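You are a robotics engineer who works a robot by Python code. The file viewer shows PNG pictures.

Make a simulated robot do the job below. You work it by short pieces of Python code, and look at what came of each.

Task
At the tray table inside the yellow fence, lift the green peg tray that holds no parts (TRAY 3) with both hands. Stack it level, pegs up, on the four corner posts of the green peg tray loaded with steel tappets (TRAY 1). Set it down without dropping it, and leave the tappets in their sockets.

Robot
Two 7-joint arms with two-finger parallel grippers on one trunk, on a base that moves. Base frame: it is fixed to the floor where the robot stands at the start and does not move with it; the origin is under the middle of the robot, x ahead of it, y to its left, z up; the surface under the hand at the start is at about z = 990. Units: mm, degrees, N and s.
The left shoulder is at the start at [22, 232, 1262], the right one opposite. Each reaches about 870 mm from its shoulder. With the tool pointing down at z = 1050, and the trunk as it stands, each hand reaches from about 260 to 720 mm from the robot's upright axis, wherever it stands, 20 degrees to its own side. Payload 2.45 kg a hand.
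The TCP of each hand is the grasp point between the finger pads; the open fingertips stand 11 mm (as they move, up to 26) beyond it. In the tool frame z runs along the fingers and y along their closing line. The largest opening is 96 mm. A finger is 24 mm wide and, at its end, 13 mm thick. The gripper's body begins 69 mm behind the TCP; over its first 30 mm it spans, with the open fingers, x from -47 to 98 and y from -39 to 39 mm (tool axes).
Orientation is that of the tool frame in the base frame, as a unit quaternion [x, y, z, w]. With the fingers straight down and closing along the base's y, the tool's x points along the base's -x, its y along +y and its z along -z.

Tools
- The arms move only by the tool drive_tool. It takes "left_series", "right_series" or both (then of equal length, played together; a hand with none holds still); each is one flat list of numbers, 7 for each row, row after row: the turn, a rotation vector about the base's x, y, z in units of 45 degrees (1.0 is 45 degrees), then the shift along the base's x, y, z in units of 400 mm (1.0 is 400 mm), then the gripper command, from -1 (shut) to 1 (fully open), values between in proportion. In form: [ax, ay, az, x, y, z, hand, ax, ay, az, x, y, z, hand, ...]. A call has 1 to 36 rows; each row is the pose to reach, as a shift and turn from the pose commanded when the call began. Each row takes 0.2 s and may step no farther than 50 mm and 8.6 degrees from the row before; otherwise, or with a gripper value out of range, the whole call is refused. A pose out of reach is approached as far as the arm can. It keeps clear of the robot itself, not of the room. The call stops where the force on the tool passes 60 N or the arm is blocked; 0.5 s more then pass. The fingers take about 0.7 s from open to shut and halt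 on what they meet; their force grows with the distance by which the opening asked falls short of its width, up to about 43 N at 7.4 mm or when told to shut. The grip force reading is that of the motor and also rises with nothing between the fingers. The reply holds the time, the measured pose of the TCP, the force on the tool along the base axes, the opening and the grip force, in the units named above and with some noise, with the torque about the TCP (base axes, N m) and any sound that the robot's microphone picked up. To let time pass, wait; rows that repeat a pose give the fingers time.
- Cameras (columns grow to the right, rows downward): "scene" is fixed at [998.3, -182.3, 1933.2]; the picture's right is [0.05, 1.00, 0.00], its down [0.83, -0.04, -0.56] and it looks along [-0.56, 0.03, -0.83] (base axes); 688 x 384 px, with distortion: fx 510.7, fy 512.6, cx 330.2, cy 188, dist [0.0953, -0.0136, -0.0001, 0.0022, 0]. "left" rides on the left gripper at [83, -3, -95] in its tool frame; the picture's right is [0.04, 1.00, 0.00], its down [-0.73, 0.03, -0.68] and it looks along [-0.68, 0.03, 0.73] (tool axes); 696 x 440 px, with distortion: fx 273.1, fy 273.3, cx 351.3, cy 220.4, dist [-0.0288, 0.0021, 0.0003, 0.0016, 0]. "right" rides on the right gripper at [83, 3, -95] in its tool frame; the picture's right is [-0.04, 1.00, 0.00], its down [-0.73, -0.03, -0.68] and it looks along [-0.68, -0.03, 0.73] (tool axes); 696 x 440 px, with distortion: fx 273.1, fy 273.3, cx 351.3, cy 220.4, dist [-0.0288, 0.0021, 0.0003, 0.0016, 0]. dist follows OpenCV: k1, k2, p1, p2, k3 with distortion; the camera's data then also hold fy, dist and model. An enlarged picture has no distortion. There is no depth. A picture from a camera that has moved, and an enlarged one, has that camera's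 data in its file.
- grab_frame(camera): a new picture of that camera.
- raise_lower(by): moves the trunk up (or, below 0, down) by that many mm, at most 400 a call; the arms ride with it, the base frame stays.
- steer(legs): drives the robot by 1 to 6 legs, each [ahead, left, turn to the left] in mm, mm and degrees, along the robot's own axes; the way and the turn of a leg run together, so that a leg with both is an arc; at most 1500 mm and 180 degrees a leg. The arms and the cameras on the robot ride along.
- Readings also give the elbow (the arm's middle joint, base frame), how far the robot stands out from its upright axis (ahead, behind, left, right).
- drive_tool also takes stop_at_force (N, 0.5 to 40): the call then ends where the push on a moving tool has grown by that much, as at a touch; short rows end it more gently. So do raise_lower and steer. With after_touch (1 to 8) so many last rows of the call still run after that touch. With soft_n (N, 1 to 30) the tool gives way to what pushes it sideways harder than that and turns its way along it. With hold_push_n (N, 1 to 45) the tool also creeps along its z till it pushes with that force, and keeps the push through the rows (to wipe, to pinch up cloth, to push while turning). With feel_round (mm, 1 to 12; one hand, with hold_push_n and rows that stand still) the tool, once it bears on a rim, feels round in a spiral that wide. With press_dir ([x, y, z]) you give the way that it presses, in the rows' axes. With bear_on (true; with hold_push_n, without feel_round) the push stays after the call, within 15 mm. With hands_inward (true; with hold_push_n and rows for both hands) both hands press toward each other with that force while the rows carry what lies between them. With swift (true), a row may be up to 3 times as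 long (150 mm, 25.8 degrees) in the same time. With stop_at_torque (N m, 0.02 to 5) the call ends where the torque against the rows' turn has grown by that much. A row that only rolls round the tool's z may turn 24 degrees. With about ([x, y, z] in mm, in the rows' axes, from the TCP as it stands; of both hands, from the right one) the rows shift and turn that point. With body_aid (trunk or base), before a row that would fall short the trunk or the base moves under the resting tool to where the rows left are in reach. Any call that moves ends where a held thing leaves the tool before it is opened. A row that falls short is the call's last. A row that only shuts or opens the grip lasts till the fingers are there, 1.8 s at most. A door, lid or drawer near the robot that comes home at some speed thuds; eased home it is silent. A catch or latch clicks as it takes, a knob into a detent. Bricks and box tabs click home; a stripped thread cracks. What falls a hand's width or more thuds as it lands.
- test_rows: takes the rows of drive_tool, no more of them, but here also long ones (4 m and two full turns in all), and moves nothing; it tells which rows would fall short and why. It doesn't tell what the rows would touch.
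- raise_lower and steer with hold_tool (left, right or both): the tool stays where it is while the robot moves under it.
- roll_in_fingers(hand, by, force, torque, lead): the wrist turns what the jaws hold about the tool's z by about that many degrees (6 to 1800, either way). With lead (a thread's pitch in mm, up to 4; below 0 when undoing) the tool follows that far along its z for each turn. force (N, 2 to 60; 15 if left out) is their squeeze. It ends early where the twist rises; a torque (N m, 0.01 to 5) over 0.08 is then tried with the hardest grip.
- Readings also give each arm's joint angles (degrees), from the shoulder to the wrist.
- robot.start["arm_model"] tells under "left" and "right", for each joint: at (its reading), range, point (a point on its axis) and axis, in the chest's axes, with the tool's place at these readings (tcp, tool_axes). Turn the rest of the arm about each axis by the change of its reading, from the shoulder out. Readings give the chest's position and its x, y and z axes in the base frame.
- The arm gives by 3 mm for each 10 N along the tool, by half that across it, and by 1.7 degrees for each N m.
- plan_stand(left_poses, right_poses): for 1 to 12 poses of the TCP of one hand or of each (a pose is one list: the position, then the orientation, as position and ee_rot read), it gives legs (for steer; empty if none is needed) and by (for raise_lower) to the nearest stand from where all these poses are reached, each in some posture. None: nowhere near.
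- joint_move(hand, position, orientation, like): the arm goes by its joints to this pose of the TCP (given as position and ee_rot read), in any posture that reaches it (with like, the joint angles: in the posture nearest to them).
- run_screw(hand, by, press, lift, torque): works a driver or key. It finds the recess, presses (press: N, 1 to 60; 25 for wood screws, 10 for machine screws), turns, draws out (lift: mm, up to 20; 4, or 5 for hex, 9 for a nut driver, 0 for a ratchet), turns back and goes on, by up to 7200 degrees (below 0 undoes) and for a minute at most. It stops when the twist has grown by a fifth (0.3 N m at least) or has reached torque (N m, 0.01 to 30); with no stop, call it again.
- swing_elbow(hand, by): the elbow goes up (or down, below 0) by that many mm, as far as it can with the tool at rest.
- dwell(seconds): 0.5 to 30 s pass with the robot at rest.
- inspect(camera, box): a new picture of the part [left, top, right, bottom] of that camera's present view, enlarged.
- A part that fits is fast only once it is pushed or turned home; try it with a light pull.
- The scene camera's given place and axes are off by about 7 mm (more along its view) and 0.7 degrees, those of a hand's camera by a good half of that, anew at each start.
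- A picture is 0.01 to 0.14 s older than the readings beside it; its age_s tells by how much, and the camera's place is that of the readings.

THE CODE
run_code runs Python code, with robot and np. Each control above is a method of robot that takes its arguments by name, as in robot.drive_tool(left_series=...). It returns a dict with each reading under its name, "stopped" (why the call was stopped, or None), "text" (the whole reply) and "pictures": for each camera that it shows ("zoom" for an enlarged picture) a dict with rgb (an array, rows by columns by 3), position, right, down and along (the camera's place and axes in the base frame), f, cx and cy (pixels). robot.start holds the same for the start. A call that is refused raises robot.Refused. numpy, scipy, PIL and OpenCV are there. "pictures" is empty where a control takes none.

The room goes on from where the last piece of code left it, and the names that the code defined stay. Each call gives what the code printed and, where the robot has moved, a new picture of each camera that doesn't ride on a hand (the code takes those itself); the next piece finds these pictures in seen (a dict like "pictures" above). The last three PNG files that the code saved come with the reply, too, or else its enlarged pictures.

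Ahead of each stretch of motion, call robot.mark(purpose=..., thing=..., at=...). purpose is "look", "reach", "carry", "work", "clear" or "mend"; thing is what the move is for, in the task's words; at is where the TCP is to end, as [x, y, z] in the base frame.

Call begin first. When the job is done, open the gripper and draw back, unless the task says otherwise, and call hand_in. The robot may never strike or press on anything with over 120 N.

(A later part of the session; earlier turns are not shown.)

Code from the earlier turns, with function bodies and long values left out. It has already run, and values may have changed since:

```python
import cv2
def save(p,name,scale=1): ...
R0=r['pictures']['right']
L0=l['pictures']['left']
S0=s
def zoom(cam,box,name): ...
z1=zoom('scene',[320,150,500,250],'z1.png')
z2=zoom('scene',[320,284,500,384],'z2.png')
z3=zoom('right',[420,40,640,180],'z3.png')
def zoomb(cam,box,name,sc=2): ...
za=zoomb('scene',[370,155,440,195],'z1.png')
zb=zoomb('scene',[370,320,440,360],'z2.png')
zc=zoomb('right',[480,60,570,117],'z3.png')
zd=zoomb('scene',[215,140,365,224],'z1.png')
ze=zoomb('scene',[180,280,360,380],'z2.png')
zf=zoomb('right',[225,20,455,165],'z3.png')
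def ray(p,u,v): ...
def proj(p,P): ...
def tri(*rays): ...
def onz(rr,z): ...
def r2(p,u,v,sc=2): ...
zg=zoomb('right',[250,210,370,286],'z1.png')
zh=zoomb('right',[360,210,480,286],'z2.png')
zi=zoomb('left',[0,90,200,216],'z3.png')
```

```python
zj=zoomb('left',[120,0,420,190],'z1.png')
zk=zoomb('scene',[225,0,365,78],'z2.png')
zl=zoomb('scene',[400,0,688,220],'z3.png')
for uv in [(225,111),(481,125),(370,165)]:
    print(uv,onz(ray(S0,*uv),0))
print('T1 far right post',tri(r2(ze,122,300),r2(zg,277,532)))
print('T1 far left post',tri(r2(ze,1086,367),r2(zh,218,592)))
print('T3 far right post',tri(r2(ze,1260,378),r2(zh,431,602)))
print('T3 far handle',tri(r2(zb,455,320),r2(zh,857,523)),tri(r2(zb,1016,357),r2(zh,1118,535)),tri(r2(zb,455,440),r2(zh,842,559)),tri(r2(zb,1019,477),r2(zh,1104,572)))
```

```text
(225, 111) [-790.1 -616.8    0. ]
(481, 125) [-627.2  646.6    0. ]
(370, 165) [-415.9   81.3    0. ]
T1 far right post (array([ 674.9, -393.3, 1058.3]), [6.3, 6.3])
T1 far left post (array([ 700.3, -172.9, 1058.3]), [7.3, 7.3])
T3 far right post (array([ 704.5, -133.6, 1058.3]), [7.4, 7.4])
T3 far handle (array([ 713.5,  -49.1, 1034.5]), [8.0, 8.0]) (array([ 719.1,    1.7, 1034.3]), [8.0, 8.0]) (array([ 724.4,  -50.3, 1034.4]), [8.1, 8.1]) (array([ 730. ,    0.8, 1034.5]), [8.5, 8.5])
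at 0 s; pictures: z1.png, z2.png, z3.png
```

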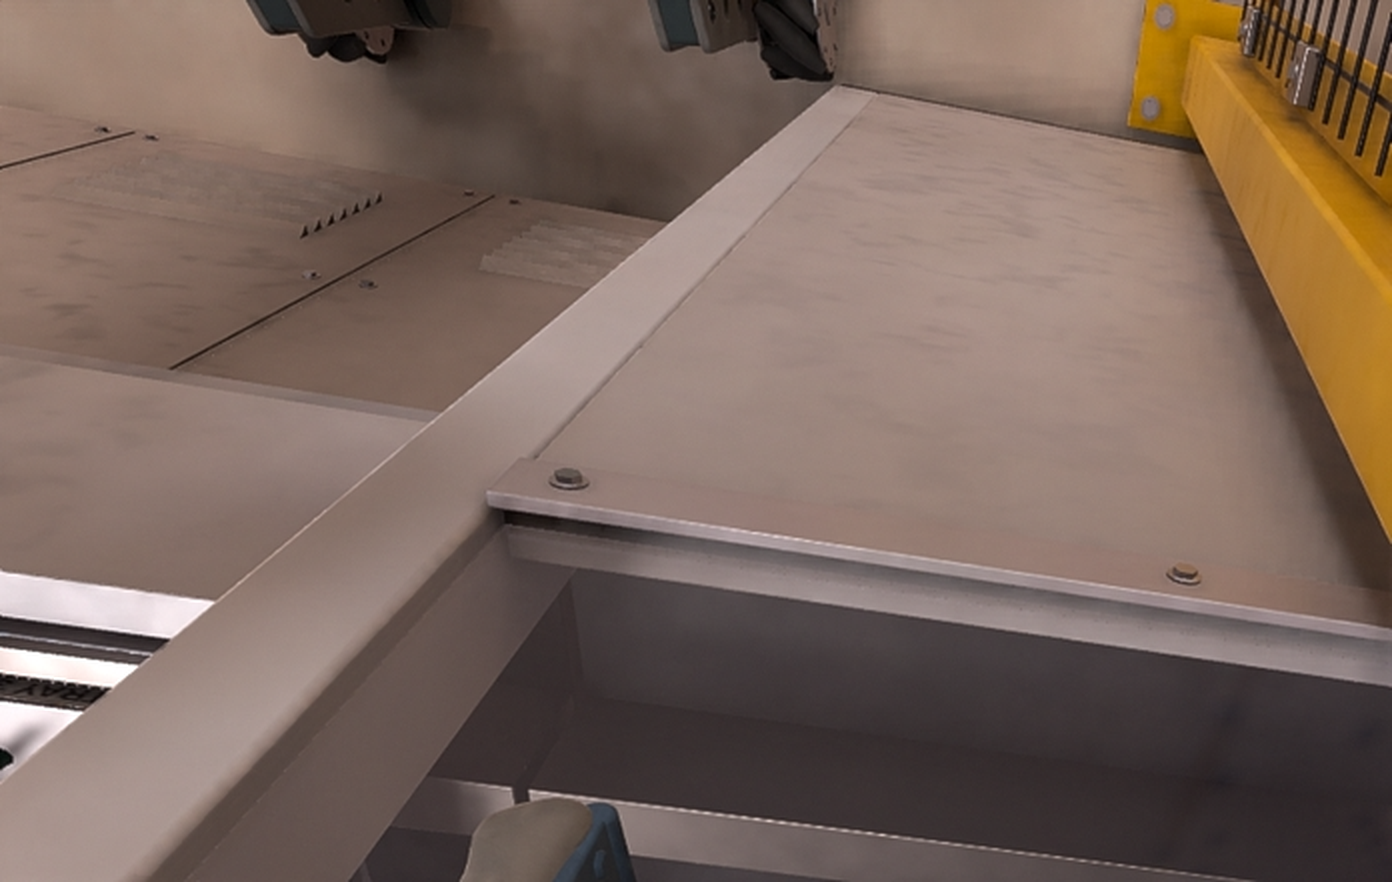

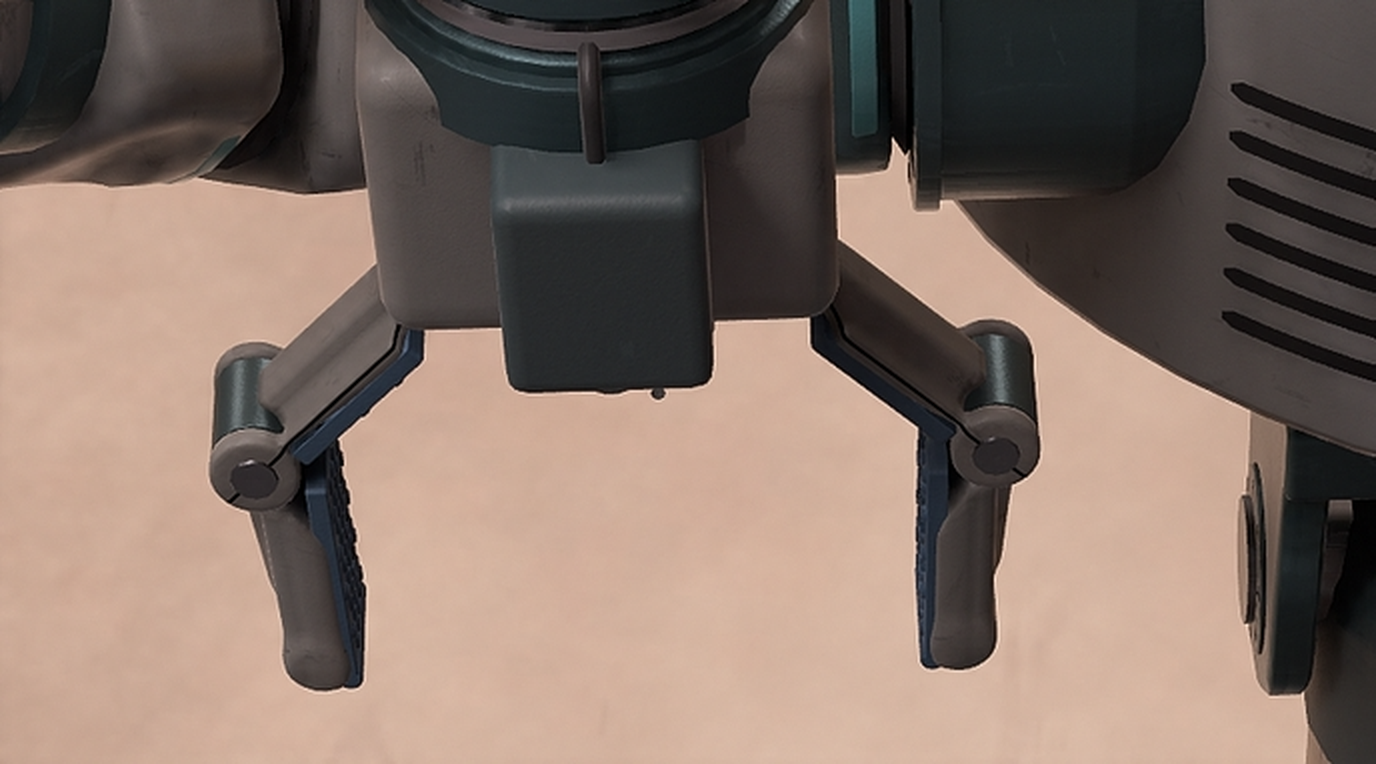

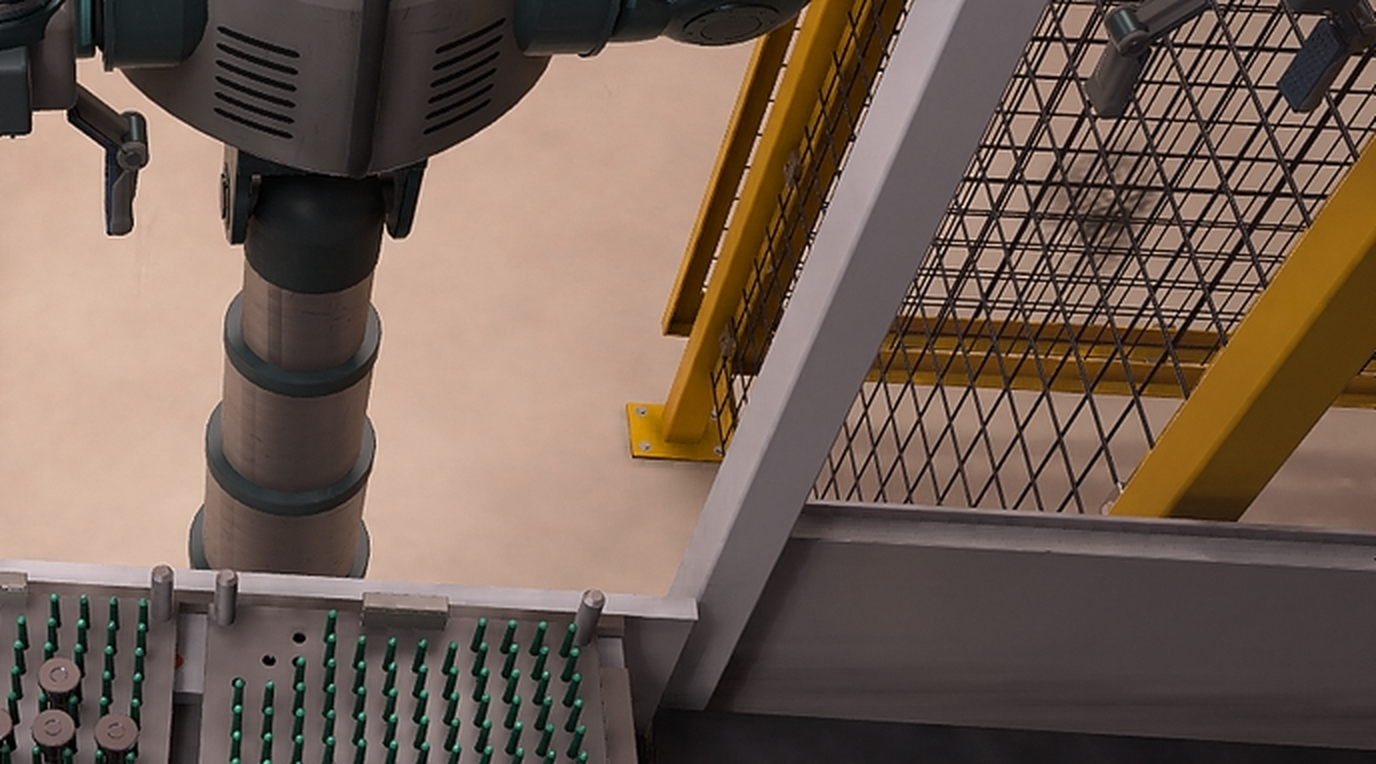

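```python
zm=zoomb('right',[140,130,600,420],'z1.png')
zn=zoomb('left',[120,130,580,420],'z2.png')
zo=zoomb('scene',[598,0,688,50],'z3.png')
```

```text
at 0 s; pictures: z1.png, z2.png, z3.png
```

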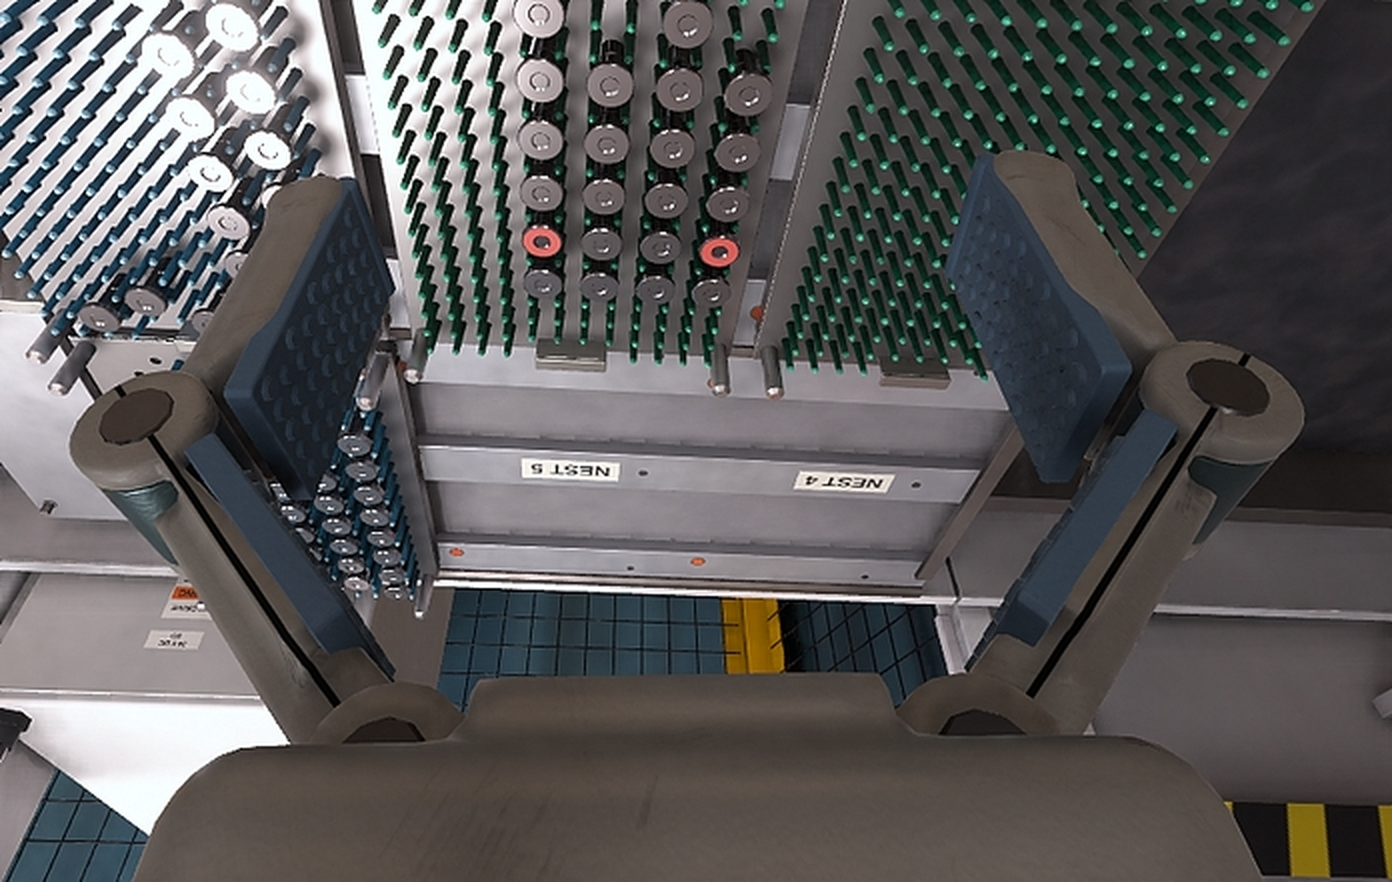

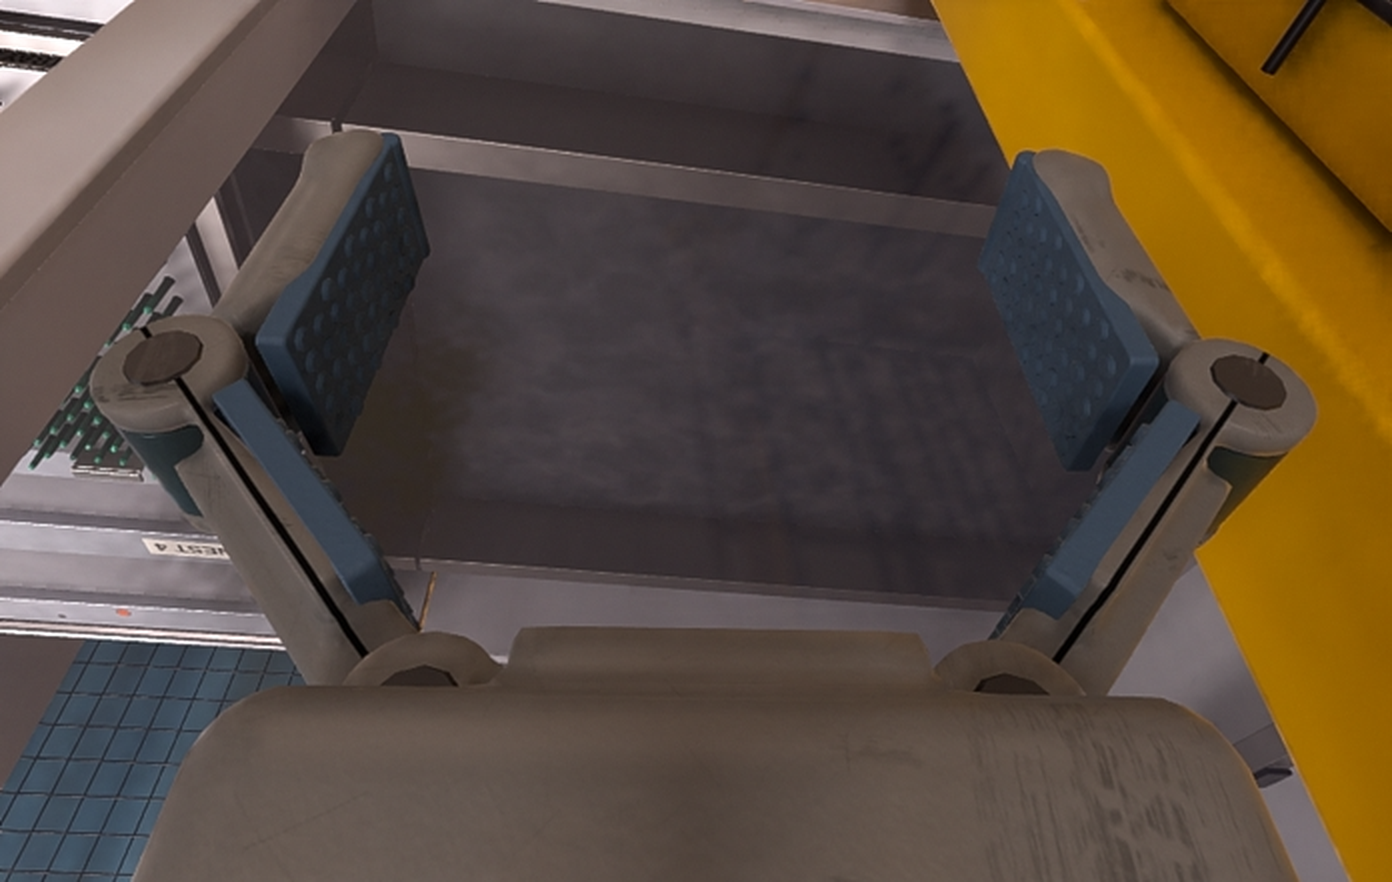

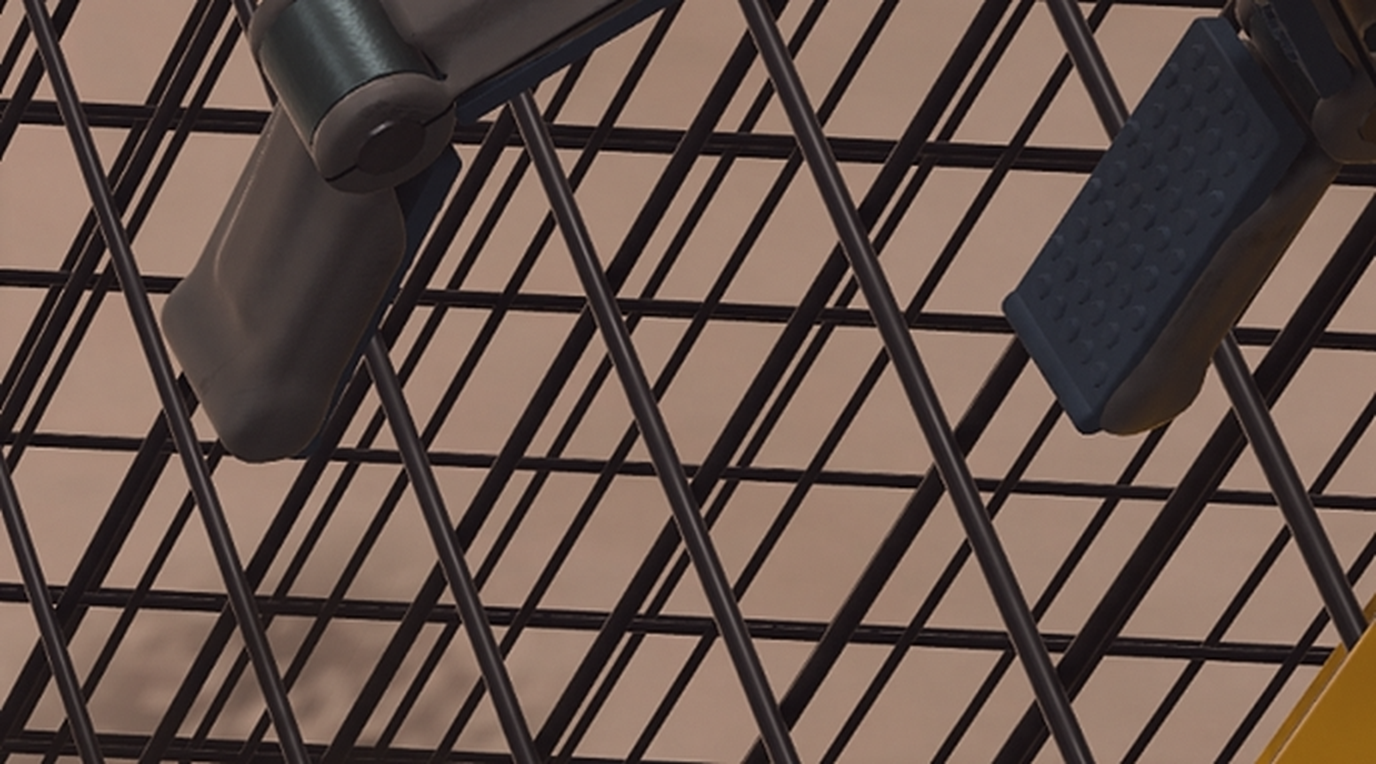

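```python
from scipy.spatial.transform import Rotation as Rot
from scipy.optimize import least_squares
st=robot.start
P0=dict(a=176.5,b=111,hp=46,ho=187,hi=176,hw=26,hh=21,zp=1010,
 x1=512,y1=-263,w1=-6.5,x3=542,y3=-3,w3=-6.5,px=13,py=58,pz=-33,
 h0u=-165,h0v=-64,h1u=-146,h1v=-82,h2u=-128,h2v=-100,h3u=-146,h3v=-64,
 du=18.3,dv=18.3,u0=0,v0=0,hk=30)
for c in ['scene','left','right']:
    for k in range(6): P0[f'{c}{k}']=0.
def corr(p,cam,P):
    R=np.array([p['right'],p['down'],p['along']],float).T
    U,_,Vt=np.linalg.svd(R);R=U@Vt
    e=np.array([P[f'{cam}{k}'] for k in range(6)])
    R2=R@Rot.from_rotvec(np.radians(e[:3])).as_matrix()
    q={k:v for k,v in p.items()}
    q['position']=np.array(p['position'])+R@e[3:];q['right'],q['down'],q['along']=R2.T
    return q
def tp(P,t,u,v,h):
    w=np.radians(P[f'w{t}']);c,s_=np.cos(w),np.sin(w)
    return np.array([P[f'x{t}']+c*u-s_*v,P[f'y{t}']+s_*u+c*v,P['zp']+h])
post=lambda t,i,j:(lambda P:tp(P,t,i*P['a'],j*P['b'],P['hp']))
hnd=lambda t,i,j,o:(lambda P:tp(P,t,i*P['ho' if o else 'hi'],j*P['hw'],P['hh']))
hole=lambda t,k:(lambda P:tp(P,t,P[f'h{k}u'],P[f'h{k}v'],0))
def pin(rd,h,i,j):
    R=Rot.from_quat(rd[h+'_ee_rot']);p=np.array(rd[h+'_position'])
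    return lambda P:p+R.apply([i*P['px'],j*P['py'],P['pz']])
OBS=[]
def ob(p,cam,u,v,f,sc=2,sig=0.4):
    OBS.append((p,cam,(u+.5)/sc-.5,(v+.5)/sc-.5,f,sig))
S,Rr,Ll='scene','right','left'
ob(zd,S,159,177,post(1,-1,-1));ob(zf,Rr,98,306,post(1,-1,-1))
ob(zd,S,1094,229,post(1,-1,1));ob(zf,Rr,1168,396,post(1,-1,1))
ob(zd,S,1261,238,post(3,-1,-1));ob(zf,Rr,1352,410,post(3,-1,-1))
ob(z1,S,528,86,post(3,-1,1),1,.6);ob(z3,Rr,597,195,post(3,-1,1),1,.6)
ob(ze,S,122,300,post(1,1,-1));ob(zg,Rr,277,532,post(1,1,-1))
ob(ze,S,1086,367,post(1,1,1));ob(zh,Rr,218,592,post(1,1,1))
ob(ze,S,1260,378,post(3,1,-1));ob(zh,Rr,431,602,post(3,1,-1))
ob(z2,S,588,208,post(3,1,1),1,.6)
for k,(a_,b_) in enumerate([((368,338),(376,331)),((281,396),(306,410)),((193,454),(240,484)),((357,399),(383,416))]):
    ob(zd,S,*a_,hole(1,k));ob(zf,Rr,*b_,hole(1,k))
ob(za,S,87,555,hole(3,0));ob(z3,Rr,158,163,hole(3,0),1);ob(z3,Rr,107,200,hole(3,1),1);ob(z3,Rr,59,234,hole(3,2),1);ob(z3,Rr,144,202,hole(3,3),1)
ob(zi,Ll,340,458,hole(3,0));ob(zi,Ll,273,564,hole(3,2))
for (j,o),a_,b_ in [((-1,1),(528,221),(529,255)),((1,1),(743,232),(771,272)),((-1,0),(524,262),(529,316)),((1,0),(743,273),(768,334))]:
    ob(zd,S,*a_,hnd(1,-1,j,o),sig=.6);ob(zf,Rr,*b_,hnd(1,-1,j,o),sig=.6)
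for (j,o),a_,b_,c_ in [((-1,1),(438,308),(463,290),(386,438)),((1,1),(894,333),(1022,340),(632,466)),((-1,0),(438,386),(408,427),(412,483)),((1,0),(894,412),(954,472),(654,511))]:
    ob(za,S,*a_,hnd(3,-1,j,o),sig=.6);ob(zc,Rr,*b_,hnd(3,-1,j,o),sig=.6);ob(zi,Ll,*c_,hnd(3,-1,j,o),sig=.6)
for (j,o),a_,b_ in [((-1,0),(455,320),(857,523)),((1,0),(1016,357),(1118,535)),((-1,1),(455,440),(842,559)),((1,1),(1019,477),(1104,572))]:
    ob(zb,S,*a_,hnd(3,1,j,o),sig=.6);ob(zh,Rr,*b_,hnd(3,1,j,o),sig=.6)
for (j,o),a_,b_ in [((-1,0),(503,358),(762,452)),((1,0),(724,372),(1037,465)),((-1,1),(497,405),(763,492)),((1,1),(718,420),(1034,505))]:
    ob(ze,S,*a_,hnd(1,1,j,o),sig=.6);ob(zg,Rr,*b_,hnd(1,1,j,o),sig=.6)
ob(zk,S,253,478,pin(st,Rr,-1,-1));ob(zk,S,996,454,pin(st,Rr,-1,1))
ob(zo,S,391,146,pin(st,Ll,-1,-1))
ob(zm,Rr,136,416,pin(st,Rr,1,-1),sig=.25);ob(zm,Rr,1227,387,pin(st,Rr,1,1),sig=.25)
ob(zn,Ll,163,357,pin(st,Ll,1,-1),sig=.25);ob(zn,Ll,1248,381,pin(st,Ll,1,1),sig=.25)
def fit(P,OBS,verbose=True,extra=None):
    keys=list(P.keys());x0=np.array([P[k] for k in keys],float)
    def res(x):
        Q=dict(zip(keys,x));out=[];cache={}
        for p,cam,u,v,f,sig in OBS:
            if id(p) not in cache: cache[id(p)]=corr(p,cam,Q)
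            q=cache[id(p)];X=f(Q);d=X-q['position'];dep=d@q['along']
            out+=list((proj(q,X)-[u,v])/q['f']*dep/sig)
        for c,sr,sp in [('scene',.5,(4,4,7)),('left',.3,(2.3,2.3,3)),('right',.3,(2.3,2.3,3))]:
            out+=[Q[f'{c}{k}']/sr for k in range(3)]+[Q[f'{c}{k+3}']/sp[k] for k in range(3)]
        out+=list((x-x0)/100)
        if extra: out+=list(extra(Q))
        return np.array(out)
    so=least_squares(res,x0,loss='soft_l1',f_scale=2.5)
    sd=np.sqrt(np.diag(np.linalg.inv(so.jac.T@so.jac)))
    if verbose:
        print(', '.join(f'{k}={v:.2f}±{s_:.2f}' for k,v,s_ in zip(keys,so.x,sd)))
        rr=so.fun[:2*len(OBS)].reshape(-1,2);print('rms',np.sqrt((rr**2).mean()),'max',np.abs(rr).max(),np.abs(rr).max(1).argmax())
    return dict(zip(keys,so.x))
P=fit(P0,OBS)
```

```text
a=174.40±0.31, b=109.49±0.22, hp=43.52±0.35, ho=184.74±0.33, hi=173.51±0.32, hw=25.56±0.11, hh=20.10±0.30, zp=1020.84±2.10, x1=504.78±0.55, y1=-262.13±0.38, w1=-6.86±0.08, x3=535.67±0.46, y3=-5.87±0.50, w3=-6.84±0.09, px=12.74±0.59, py=61.13±0.27, pz=-37.42±1.84, h0u=-162.17±0.34, h0v=-63.21±0.23, h1u=-143.99±0.35, h1v=-81.27±0.29, h2u=-126.13±0.32, h2v=-99.28±0.28, h3u=-144.26±0.35, h3v=-63.21±0.27, du=18.30±100.00, dv=18.30±100.00, u0=0.00±100.00, v0=0.00±100.00, hk=30.00±100.00, scene0=0.55±0.12, scene1=0.20±0.09, scene2=-0.22±0.06, scene3=1.48±1.55, scene4=-1.56±2.08, scene5=4.42±1.88, left0=-0.38±0.19, left1=-0.36±0.09, left2=0.03±0.12, left3=0.47±0.28, left4=0.96±1.26, left5=-0.24±1.44, right0=-0.05±0.07, right1=-0.39±0.06, right2=0.09±0.07, right3=-3.92±0.26, right4=-1.07±1.24, right5=-0.17±1.41
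rms 0.4878919982533554 max 1.8101371031168998 36
at 0 s; pictures: none, as the robot has not moved
```

```python
cj=corr(zj,'left',P);cl=corr(zl,'scene',P);cS=corr(S0,'scene',P);cR=corr(R0,'right',P);cL=corr(L0,'left',P)
print('grey post foot',onz(r2(cj,838,85),0),onz(r2(cj,877,94),0))
print('cabinet foot',onz(r2(cj,0,105),0),onz(r2(cj,668,220),0))
print('wheels',onz(r2(cj,810,80),60),onz(r2(cj,838,55),75),onz(r2(cj,360,62),60),onz(r2(cj,680,50),150),onz(r2(cj,280,33),150))
print('yellow foot',onz(r2(cj,1192,38),0),onz(r2(cj,1183,105),0))
# vertical edges: intersect in plan
def plan(ra,rb):
    A=np.array([ra[1][:2],-rb[1][:2]]).T;t=np.linalg.solve(A,rb[0][:2]-ra[0][:2]);return ra[0][:2]+t[0]*ra[1][:2]
print('grey post edge (near-right)',plan(r2(cj,0,768),r2(cl,912,0)))
print('grey post edge (far-left)',plan(r2(cj,355,880),r2(cl,1046,0)))
print('table rim corner',tri(ray(corr(z1,S,P),638,88),r2(cR,987,83,1.5)),tri(ray(corr(z1,S,P),640,109),r2(cR,975,102,1.5)))
print('tappet',tri(r2(corr(zd,S,P),507,476),r2(corr(zf,Rr,P),562,685)))
print('peg tip',tri(r2(corr(za,S,P),267,422),r2(corr(zc,Rr,P),168,569)))
for t in (3,1):
    for i in(-1,1): print(t,i,tp(P,t,i*179,0,20))
def Rdown(yaw=0,pitch=0):
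    # yaw about z; pitch>0 leans the fingers toward the yawed +x
    return Rot.from_euler('z',yaw,degrees=True)*Rot.from_euler('y',-pitch,degrees=True)*Rot.from_quat([0,1,0,0])
def pose(p,R): return [float(x) for x in p]+[float(x) for x in R.as_quat()]
for pit in (0,15):
  for (li,ri) in [(-1,1),(1,-1)]:
    Lp=[pose(tp(P,t,li*179,0,h),Rdown(-6.85,pit if li>0 else 0)) for t,h in [(3,25),(3,110),(1,110),(1,70)]]
    Rp=[pose(tp(P,t,ri*179,0,h),Rdown(-6.85,pit if ri>0 else 0)) for t,h in [(3,25),(3,110),(1,110),(1,70)]]
    print(pit,li,ri,robot.plan_stand(left_poses=Lp,right_poses=Rp)['text'])
```

```text
grey post foot [281.1 214.6   0. ] [286.5 250.    0. ]
cabinet foot [ 323.1 -566.8    0. ] [392.6  37.2   0. ]
wheels [272.5 199.7  60. ] [253.  228.4  75. ] [ 273.6 -191.7   60. ] [247.9 112.5 150. ] [ 248.3 -207.2  150. ]
yellow foot [236.2 537.    0. ] [284.8 533.5   0. ]
grey post edge (near-right) [277.2 222.7]
grey post edge (far-left) [344.4 244.3]
table rim corner (array([ 336. ,  209.6, 1001.2]), [0.1, 0.1]) (array([ 351.8,  207.1, 1002.8]), [0.4, 0.4])
tappet (array([ 404.3, -268. , 1060.1]), [0.1, 0.1])
peg tip (array([ 369.2,  -31.5, 1048.4]), [0.0, 0.0])
3 -1 [ 357.9   15.5 1040.8]
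3 1 [ 713.4  -27.2 1040.8]
1 -1 [ 327.1 -240.8 1040.8]
1 1 [ 682.5 -283.5 1040.8]
0 -1 1 legs: None
by: None
0 1 -1 legs: None
by: None
15 -1 1 legs: None
by: None
15 1 -1 legs: None
by: None
at 0 s; pictures: scene
```

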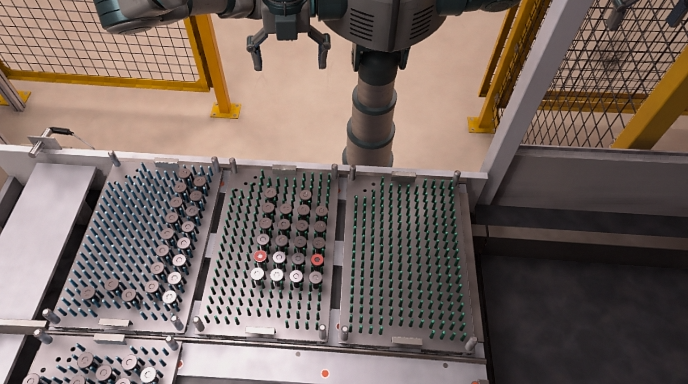

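```python
AM=st['arm_model']
def fk(h,q):
    m=AM[h];R=np.eye(3);t=np.zeros(3);pts=[];axs=[]
    for i in range(7):
        p=np.array(m['point'][i]);a=np.array(m['axis'][i]);a=a/np.linalg.norm(a)
        pts.append(R@p+t);axs.append(R@a)
        Ri=Rot.from_rotvec(a*np.radians(q[i]-m['at'][i])).as_matrix()
        t=t+R@(p-Ri@p);R=R@Ri
    T=np.array(m['tool_axes']).T
    return R@np.array(m['tcp'])+t,R@T,np.array(pts),np.array(axs)
C0=np.array(st['chest position']);CA0=np.array(st['chest axes']).T
for h in('left','right'):
    p,R,pts,_=fk(h,st[h+'_joint angles'])
    print(h,C0+CA0@p,st[h+'_position'],C0+CA0@pts[3],st[h+'_elbow']);print(C0+pts@CA0.T)
def ik(h,p,R,q0,C=C0,CA=CA0,it=60):
    pc=CA.T@(p-C);Rc=CA.T@R.as_matrix();q=np.array(q0,float);lo,hi=np.array(AM[h]['range']).T
    for k in range(it):
        pp,RR,pts,ax=fk(h,q)
        e=np.r_[(pc-pp)/300,Rot.from_matrix(Rc@RR.T).as_rotvec()]
        if np.linalg.norm(e)<1e-4:break
        J=np.r_[np.cross(ax,pp-pts).T/300,ax.T]
        dq=J.T@np.linalg.solve(J@J.T+1e-3*np.eye(6),e)
        fr=~(((q<=lo)&(dq<0))|((q>=hi)&(dq>0)))
        if not fr.all():
            J=J*fr;dq=J.T@np.linalg.solve(J@J.T+1e-3*np.eye(6),e)
        dq=np.degrees(dq);dq*=min(1,15/np.abs(dq).max())
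        q=np.clip(q+dq,lo,hi)
    return q,np.linalg.norm(e[:3])*300,np.degrees(np.linalg.norm(e[3:])),C+pts@CA.T
for q4 in (2,10,20,30,40,60):
    q=list(AM['right']['at']);q[3]=q4;pts=fk('right',q)[2];print(q4,np.linalg.norm(pts[5]-pts[1]))
for h in('left','right'):
  for t in (3,1):
    for i,pit in [(-1,0),(1,0),(1,15),(1,25)]:
        print(h,t,i,pit,robot.plan_stand(**{h+'_poses':[pose(tp(P,t,i*179,0,60),Rdown(-6.85,pit))]})['text'].replace('\n',' '))
```

```text
left [ 219.   437.2 1303. ] [223.4, 437.0, 1301.2] [ 187.1  122.3 1543.9] [184.8, 119.8, 1546.2]
[[  21.5  160.6 1262.2]
 [  21.5  231.6 1262.2]
 [  68.2  190.6 1344.3]
 [ 187.1  122.3 1543.9]
 [ 208.7  225.7 1549.8]
 [ 218.7  437.1 1509.6]
 [ 218.7  437.2 1454.6]]
right [ 316.9 -210.2 1334.3] [321.6, -210.6, 1332.5] [ 230.  -476.1 1389.5] [229.2, -476.9, 1388.0]
[[  21.5 -162.2 1262.2]
 [  21.5 -233.2 1262.2]
 [  79.6 -311.7 1294.8]
 [ 230.  -476.1 1389.5]
 [ 272.6 -399.9 1449.3]
 [ 316.6 -209.9 1540.9]
 [ 316.7 -210.  1485.9]]
2 660.9163271033767
10 662.755768315572
20 660.5220140297233
30 653.2692711332431
40 641.0530076372241
60 602.1410679122768
left 3 -1 0 legs: [] by: 0.0
left 3 1 0 legs: [[0.0, 0.0, -60.0]] by: 0.0
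left 3 1 15 legs: [[0.0, -150.0, 0.0], [0.0, 0.0, -30.0]] by: 0.0
left 3 1 25 legs: [[0.0, 0.0, -30.0]] by: 0.0
left 1 -1 0 legs: [[0.0, 0.0, -15.0]] by: 0.0
left 1 1 0 legs: [[0.0, -150.0, 0.0], [0.0, 0.0, -60.0]] by: 0.0
left 1 1 15 legs: [[0.0, -75.0, 0.0], [0.0, 0.0, -60.0]] by: 0.0
left 1 1 25 legs: [[0.0, -225.0, 0.0], [0.0, 0.0, -30.0]] by: 0.0
right 3 -1 0 legs: [] by: 0.0
right 3 1 0 legs: [[0.0, 0.0, 60.0]] by: 0.0
right 3 1 15 legs: [[0.0, 75.0, 0.0], [0.0, 0.0, 30.0]] by: 0.0
right 3 1 25 legs: [[0.0, 0.0, 30.0]] by: 0.0
right 1 -1 0 legs: [] by: 0.0
right 1 1 0 legs: [[0.0, 0.0, 60.0]] by: 0.0
right 1 1 15 legs: [[0.0, 0.0, 30.0]] by: 0.0
right 1 1 25 legs: [[0.0, 0.0, 15.0]] by: 0.0
at 0 s; pictures: scene
```

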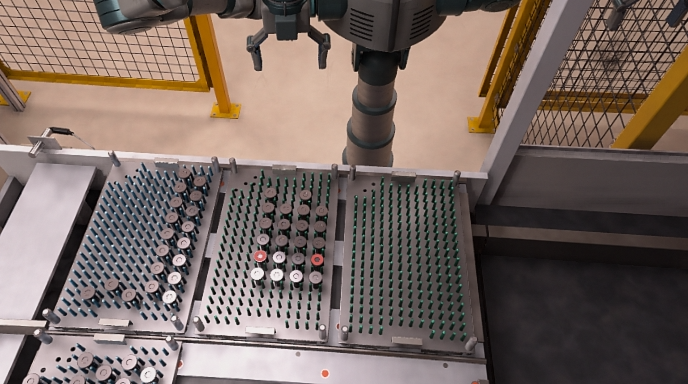

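```python
W=-6.85
RW=Rot.from_euler('z',W,degrees=True)
uv=lambda p:RW.inv().apply(p)
xy=lambda p:RW.apply(p)
cm=corr(zm,'right',P);Rt=Rot.from_quat(st['right_ee_rot']);pt=np.array(st['right_position'])
def on_toolx(rr,x):
    o=Rt.inv().apply(rr[0]-pt);d=Rt.inv().apply(rr[1]);return o+d*(x-o[0])/d[0]
print('base pins',on_toolx(r2(cm,378,752),12.7),on_toolx(r2(cm,990,746),12.7),'tip',on_toolx(r2(cm,353,180),11),on_toolx(r2(cm,983,155),11),'pad top',on_toolx(r2(cm,247,395),11))
uc,vc=92,-55
def rel(t,u,h,uc=uc,vc=vc): return uv(tp(P,t,u,0,h))-[uc,vc,0]
def track(h,q,pts,R):
    out=[]
    for a,b in zip(pts[:-1],pts[1:]):
        for s_ in np.linspace(0,1,8): q,e1,e2,J=ik(h,a+(b-a)*s_,R,q)
        print('   ',b,q,round(e1,1),round(e2,1),'elbow',J[3])
    return q
for yaw,q0 in [(180,[150,0,90,130,0,30,-25]),(180,[150,0,140,130,0,30,-25]),(180,[120,40,100,130,40,70,-25])]:
    q,e1,e2,J=ik('left',rel(3,-180,110),Rdown(yaw),q0);print('L',yaw,q,round(e1,1),round(e2,1),J[3])
    track('left',q,[rel(3,-180,110),rel(3,-180,30),rel(3,-180,110),rel(1,-180,110),rel(1,-180,80)],Rdown(yaw))
q=st['right_joint angles']
for s_ in np.linspace(0,1,20):
    q,e1,e2,J=ik('right',pt+(rel(3,178,110)-pt)*s_,Rdown(0,20*s_),q)
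print('R',q,e1,e2,J[3])
track('right',q,[rel(3,178,110),rel(3,178,30),rel(3,178,110),rel(1,178,110),rel(1,178,80)],Rdown(0,20))
for yaw in (0,180,90,-90):
    print(yaw,robot.plan_stand(left_poses=[pose(rel(t,-180,h),Rdown(yaw)) for t,h in [(3,30),(3,110),(1,110),(1,80)]])['text'])
print(robot.plan_stand(right_poses=[pose(rel(t,178,h),Rdown(0,20)) for t,h in [(3,30),(3,110),(1,110),(1,80)]])['text'])
def row(dp,dR,g): return list(dR.as_rotvec(degrees=True)/45)+list(np.array(dp)/400)+[g]
rows=[]
for t,h in [(3,110),(3,30),(3,110),(1,110),(1,80)]: rows+=row(rel(t,178,h)-pt,Rdown(0,20)*Rt.inv(),1)
print(robot.test_rows(right_series=[float(x) for x in rows])['text'])
```

```text
base pins [ 12.7 -24.6 -72.1] [ 12.7  24.5 -72.3] tip [ 11.  -49.1   9.7] [11.  49.8 10.1] pad top [ 11.  -50.4 -33.3]
L 180 [170.  -23.  147.  144.   47.   59.5 -65.4] 146.9 16.3 [ 106.   112.7 1574.4]
    [ 260.5  113.  1050.8] [141.1 -23.  147.  144.   77.1  54.9 -90.1] 137.5 17.3 elbow [ 246.2  112.7 1494.8]
    [ 260.5  113.  1130.8] [159.8 -23.  147.  144.   56.7  57.4 -73.2] 137.4 17.2 elbow [ 159.7  112.7 1554.6]
    [ 260.4 -145.  1130.8] [153.  -23.  147.  144.   67.3  74.2 -80.7] 336.0 35.8 elbow [ 193.5  112.7 1536.1]
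    [ 260.4 -145.  1100.8] [145.9 -23.  147.  144.   73.1  73.6 -86.3] 335.9 35.8 elbow [ 225.9  112.7 1512.8]
L 180 [159.8 -23.  147.  144.   56.7  57.4 -73.2] 137.4 17.2 [ 159.7  112.7 1554.6]
    [ 260.5  113.  1050.8] [141.1 -23.  147.  144.   77.1  54.9 -90.1] 137.5 17.3 elbow [ 246.2  112.7 1494.8]
    [ 260.5  113.  1130.8] [159.8 -23.  147.  144.   56.7  57.4 -73.2] 137.4 17.2 elbow [ 159.7  112.7 1554.6]
    [ 260.4 -145.  1130.8] [153.  -23.  147.  144.   67.3  74.2 -80.7] 336.0 35.8 elbow [ 193.5  112.7 1536.1]
    [ 260.4 -145.  1100.8] [145.9 -23.  147.  144.   73.1  73.6 -86.3] 335.9 35.8 elbow [ 225.9  112.7 1512.8]
L 180 [159.8 -23.  147.  144.   56.7  57.4 -73.2] 137.4 17.2 [ 159.7  112.7 1554.6]
    [ 260.5  113.  1050.8] [141.1 -23.  147.  144.   77.1  54.9 -90.1] 137.5 17.3 elbow [ 246.2  112.7 1494.8]
    [ 260.5  113.  1130.8] [159.8 -23.  147.  144.   56.7  57.4 -73.2] 137.4 17.2 elbow [ 159.7  112.7 1554.6]
    [ 260.4 -145.  1130.8] [153.  -23.  147.  144.   67.3  74.2 -80.7] 336.0 35.8 elbow [ 193.5  112.7 1536.1]
    [ 260.4 -145.  1100.8] [145.9 -23.  147.  144.   73.1  73.6 -86.3] 335.9 35.8 elbow [ 225.9  112.7 1512.8]
R [  98.8  -11.6  -93.1   44.9  -97.8   81.4 -122.5] 0.0009941855234486948 0.00012986845888159903 [ 348.4 -134.2 1307.4]
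    [ 618.5  113.1 1050.8] [  91.9  -11.2  -97.    46.6 -101.4   75.2 -119.6] 0.0 0.0 elbow [ 352.3 -137.1 1266. ]
    [ 618.5  113.1 1130.8] [  98.8  -11.6  -93.1   44.9  -97.8   81.3 -122.5] 0.0 0.0 elbow [ 348.4 -134.2 1307.5]
    [ 618.4 -145.1 1130.8] [  99.9   29.8  -93.8   82.3  -98.1   79.7 -126.4] 0.0 0.0 elbow [ 330.7 -377.3 1310.6]
    [ 618.4 -145.1 1100.8] [  97.5   30.1  -95.    83.1 -100.1   77.2 -125.3] 0.0 0.0 elbow [ 331.8 -378.8 1296.7]
0 legs: []
by: 0.0
180 legs: []
by: 0.0
90 legs: []
by: 0.0
-90 legs: []
by: 0.0
legs: [[0.0, 0.0, 30.0]]
by: 0.0
every row is in reach
at 0 s; pictures: scene
```

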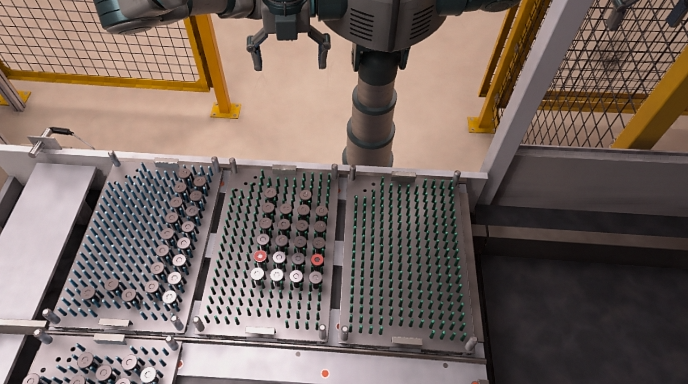

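```python
rng=np.random.default_rng(0)
def allsol(h,p,R,n=150,C=C0):
    lo,hi=np.array(AM[h]['range']).T;out=[]
    for k in range(n):
        q,e1,e2,J=ik(h,p,R,lo+(hi-lo)*rng.random(7),C=C,it=40)
        if e1<.5 and e2<.2 and all(np.abs(q-o[0]).max()>12 for o in out): out.append((q,J))
    return sorted(out,key=lambda o:o[0][2])
def armpts(J,p):
    ch=[J[1],J[2],J[3],J[4],J[5],p]
    return np.concatenate([np.linspace(a,b,12) for a,b in zip(ch[:-1],ch[1:])])
def postdist(X,uc,vc):
    U=X[:,0]+uc;V=X[:,1]+vc
    return np.hypot(np.maximum(0,np.maximum(250-U,U-315)),np.maximum(0,np.maximum(245-V,V-287))).min()
for h_ in (30,110):
  print(h_)
  for q,J in allsol('left',rel(3,-180,h_),Rdown(0)):
    print(q,J[3],round(postdist(armpts(J,rel(3,-180,h_)),uc,vc)))
print('T1')
for q,J in allsol('left',rel(1,-180,100),Rdown(0)):
    print(q,J[3],round(postdist(armpts(J,rel(1,-180,100)),uc,vc)))
```

```text
30
code10:27: RuntimeWarning: divide by zero encountered in scalar divide
  dq=np.degrees(dq);dq*=min(1,15/np.abs(dq).max())
[ 147.3    8.9 -146.   143.3  114.3  -27.    89. ] [ 230.2  267.6 1534. ] 33
[ 141.9   15.9 -140.9  143.3  -73.3   35.8  -84.7] [ 249.5  307.4 1509.2] 1
[ 137.5   20.8 -136.7  143.3  103.   -42.5   98.1] [ 262.2  334.1 1486.4] 0
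[ 125.9   29.9 -125.6  143.3  -82.7   57.   -78.5] [ 284.5  381.4 1426.8] 0
[ 122.6   31.9 -122.4  143.3   96.2  -60.6  102. ] [ 288.9  391.  1409.9] 0
[ 110.1   37.  -110.1  143.3   93.   -72.9  103.1] [ 299.7  415.3 1349.2] 0
[ 101.6   38.9 -101.9  143.3  -88.8   80.2  -76.6] [ 303.3  424.  1310.4] 1
[ 79.1  39.2 -79.9 143.3 -93.1  98.8 -76.9] [ 301.9  425.2 1210.6] 1
[  64.9   35.7  -66.   143.3   83.7 -111.3  102. ] [ 292.6  409.4 1145.4] 0
[ 61.1  34.2 -62.3 143.3 -97.3 114.9 -78.5] [ 288.8  402.2 1127.3] 0
[-59.6 147.   59.8 143.2 -84.4  62.9 -77.7] [ 291.3  396.5 1398.9] 0
[-66.  144.3  66.  143.3  93.9 -69.2 102.8] [ 297.   409.4 1367.8] 0
110
[ 165.6    8.7 -147.   141.3  151.8  -33.8   54.8] [ 134.5  267.  1585.8] 41
[ 164.4   10.6 -145.8  141.3  -31.9   35.  -121.5] [ 140.9  277.6 1582.1] 28
[ 158.6   17.9 -140.1  141.3  -44.3   41.1 -109. ] [ 167.6  318.6 1561.9] 0
[ 148.1   27.7 -129.7  141.3  123.1  -52.5   83.8] [ 207.3  370.4 1517.1] 0
[ 137.    34.2 -118.7  141.3  -63.8   63.2  -89. ] [ 238.4  402.2 1468.5] 6
[ 130.7   36.6 -112.5  141.3  113.5  -68.7   93.8] [ 252.6  413.8 1441.3] 6
[115.9  39.8 -97.8 141.3 109.  -80.6  98.6] [ 279.1  428.1 1379.4] 3
[114.2  39.9 -96.1 141.3 -71.4  81.9 -80.9] [ 281.8  428.7 1372.2] 3
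[101.5  39.9 -83.5 141.3 105.8 -91.8 102.1] [ 298.4  428.6 1319.1] 3
[ 91.1  38.2 -73.1 141.3 -76.2 100.4 -75.6] [ 309.1  421.  1273.3] 0
[  78.3   33.7  -60.4  141.3  101.5 -112.1  107.1] [ 317.8  400.3 1212.6] 0
[ 75.9  32.6 -58.1 141.3 -78.9 114.5 -72.3] [ 318.8  394.6 1200.8] 0
[-40.6 147.   58.9 141.3 117.5 -60.9  89.7] [ 232.2  396.7 1479.1] 5
[-40.6 147.   58.9 141.3 -62.6  60.9 -90.3] [ 232.3  396.7 1478.9] 5
[-53.7 142.1  71.9 141.3 -68.   72.4 -84.6] [ 261.4  419.7 1422.6] 7
[-60.9 140.6  79.  141.3 109.8 -78.1  97.7] [ 274.   426.3 1392.6] 2
[-65.9 140.1  84.  141.3 -71.4  82.  -80.9] [ 281.8  428.7 1371.9] 3
T1
[ 156.8  -23.  -124.   104.9  -11.3   43.8 -113.1] [ 160.7   74.3 1535.3] 146
[ 152.3  -20.3 -121.4  105.   159.7  -45.3   74.3] [ 184.1   88.3 1530. ] 138
[ 147.7  -17.8 -118.7  104.9  -28.7   47.5  -98.9] [ 207.   101.3 1521.7] 130
[ 136.1  -12.6 -111.2  104.9  -46.4   55.6  -85.5] [ 259.9  129.2 1488.9] 110
[ 132.5  -11.3 -108.8  105.   129.2  -58.6   97.6] [ 274.3  136.2 1476. ] 106
[112.1  -7.1 -94.5 105.  109.1 -78.  109.2] [ 335.8  159.2 1383.4] 89
[110.4  -7.  -93.3 104.9 -72.2  79.7 -70.2] [ 339.1  159.7 1374.8] 89
[100.2  -7.  -85.9 105.  100.  -90.3 112.4] [ 353.3  159.4 1320.6] 88
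[ 93.4  -7.8 -81.  104.9 -85.1  97.6 -66.7] [ 356.8  155.1 1283. ] 89
[  87.7   -8.9  -77.1  105.    90.7 -103.7  113.6] [ 355.9  149.2 1252.1] 91
[ 80.3 -10.9 -71.9 104.9 -95.1 111.8 -66.7] [ 349.3  138.1 1212.2] 95
at 0 s; pictures: none, as the robot has not moved
```

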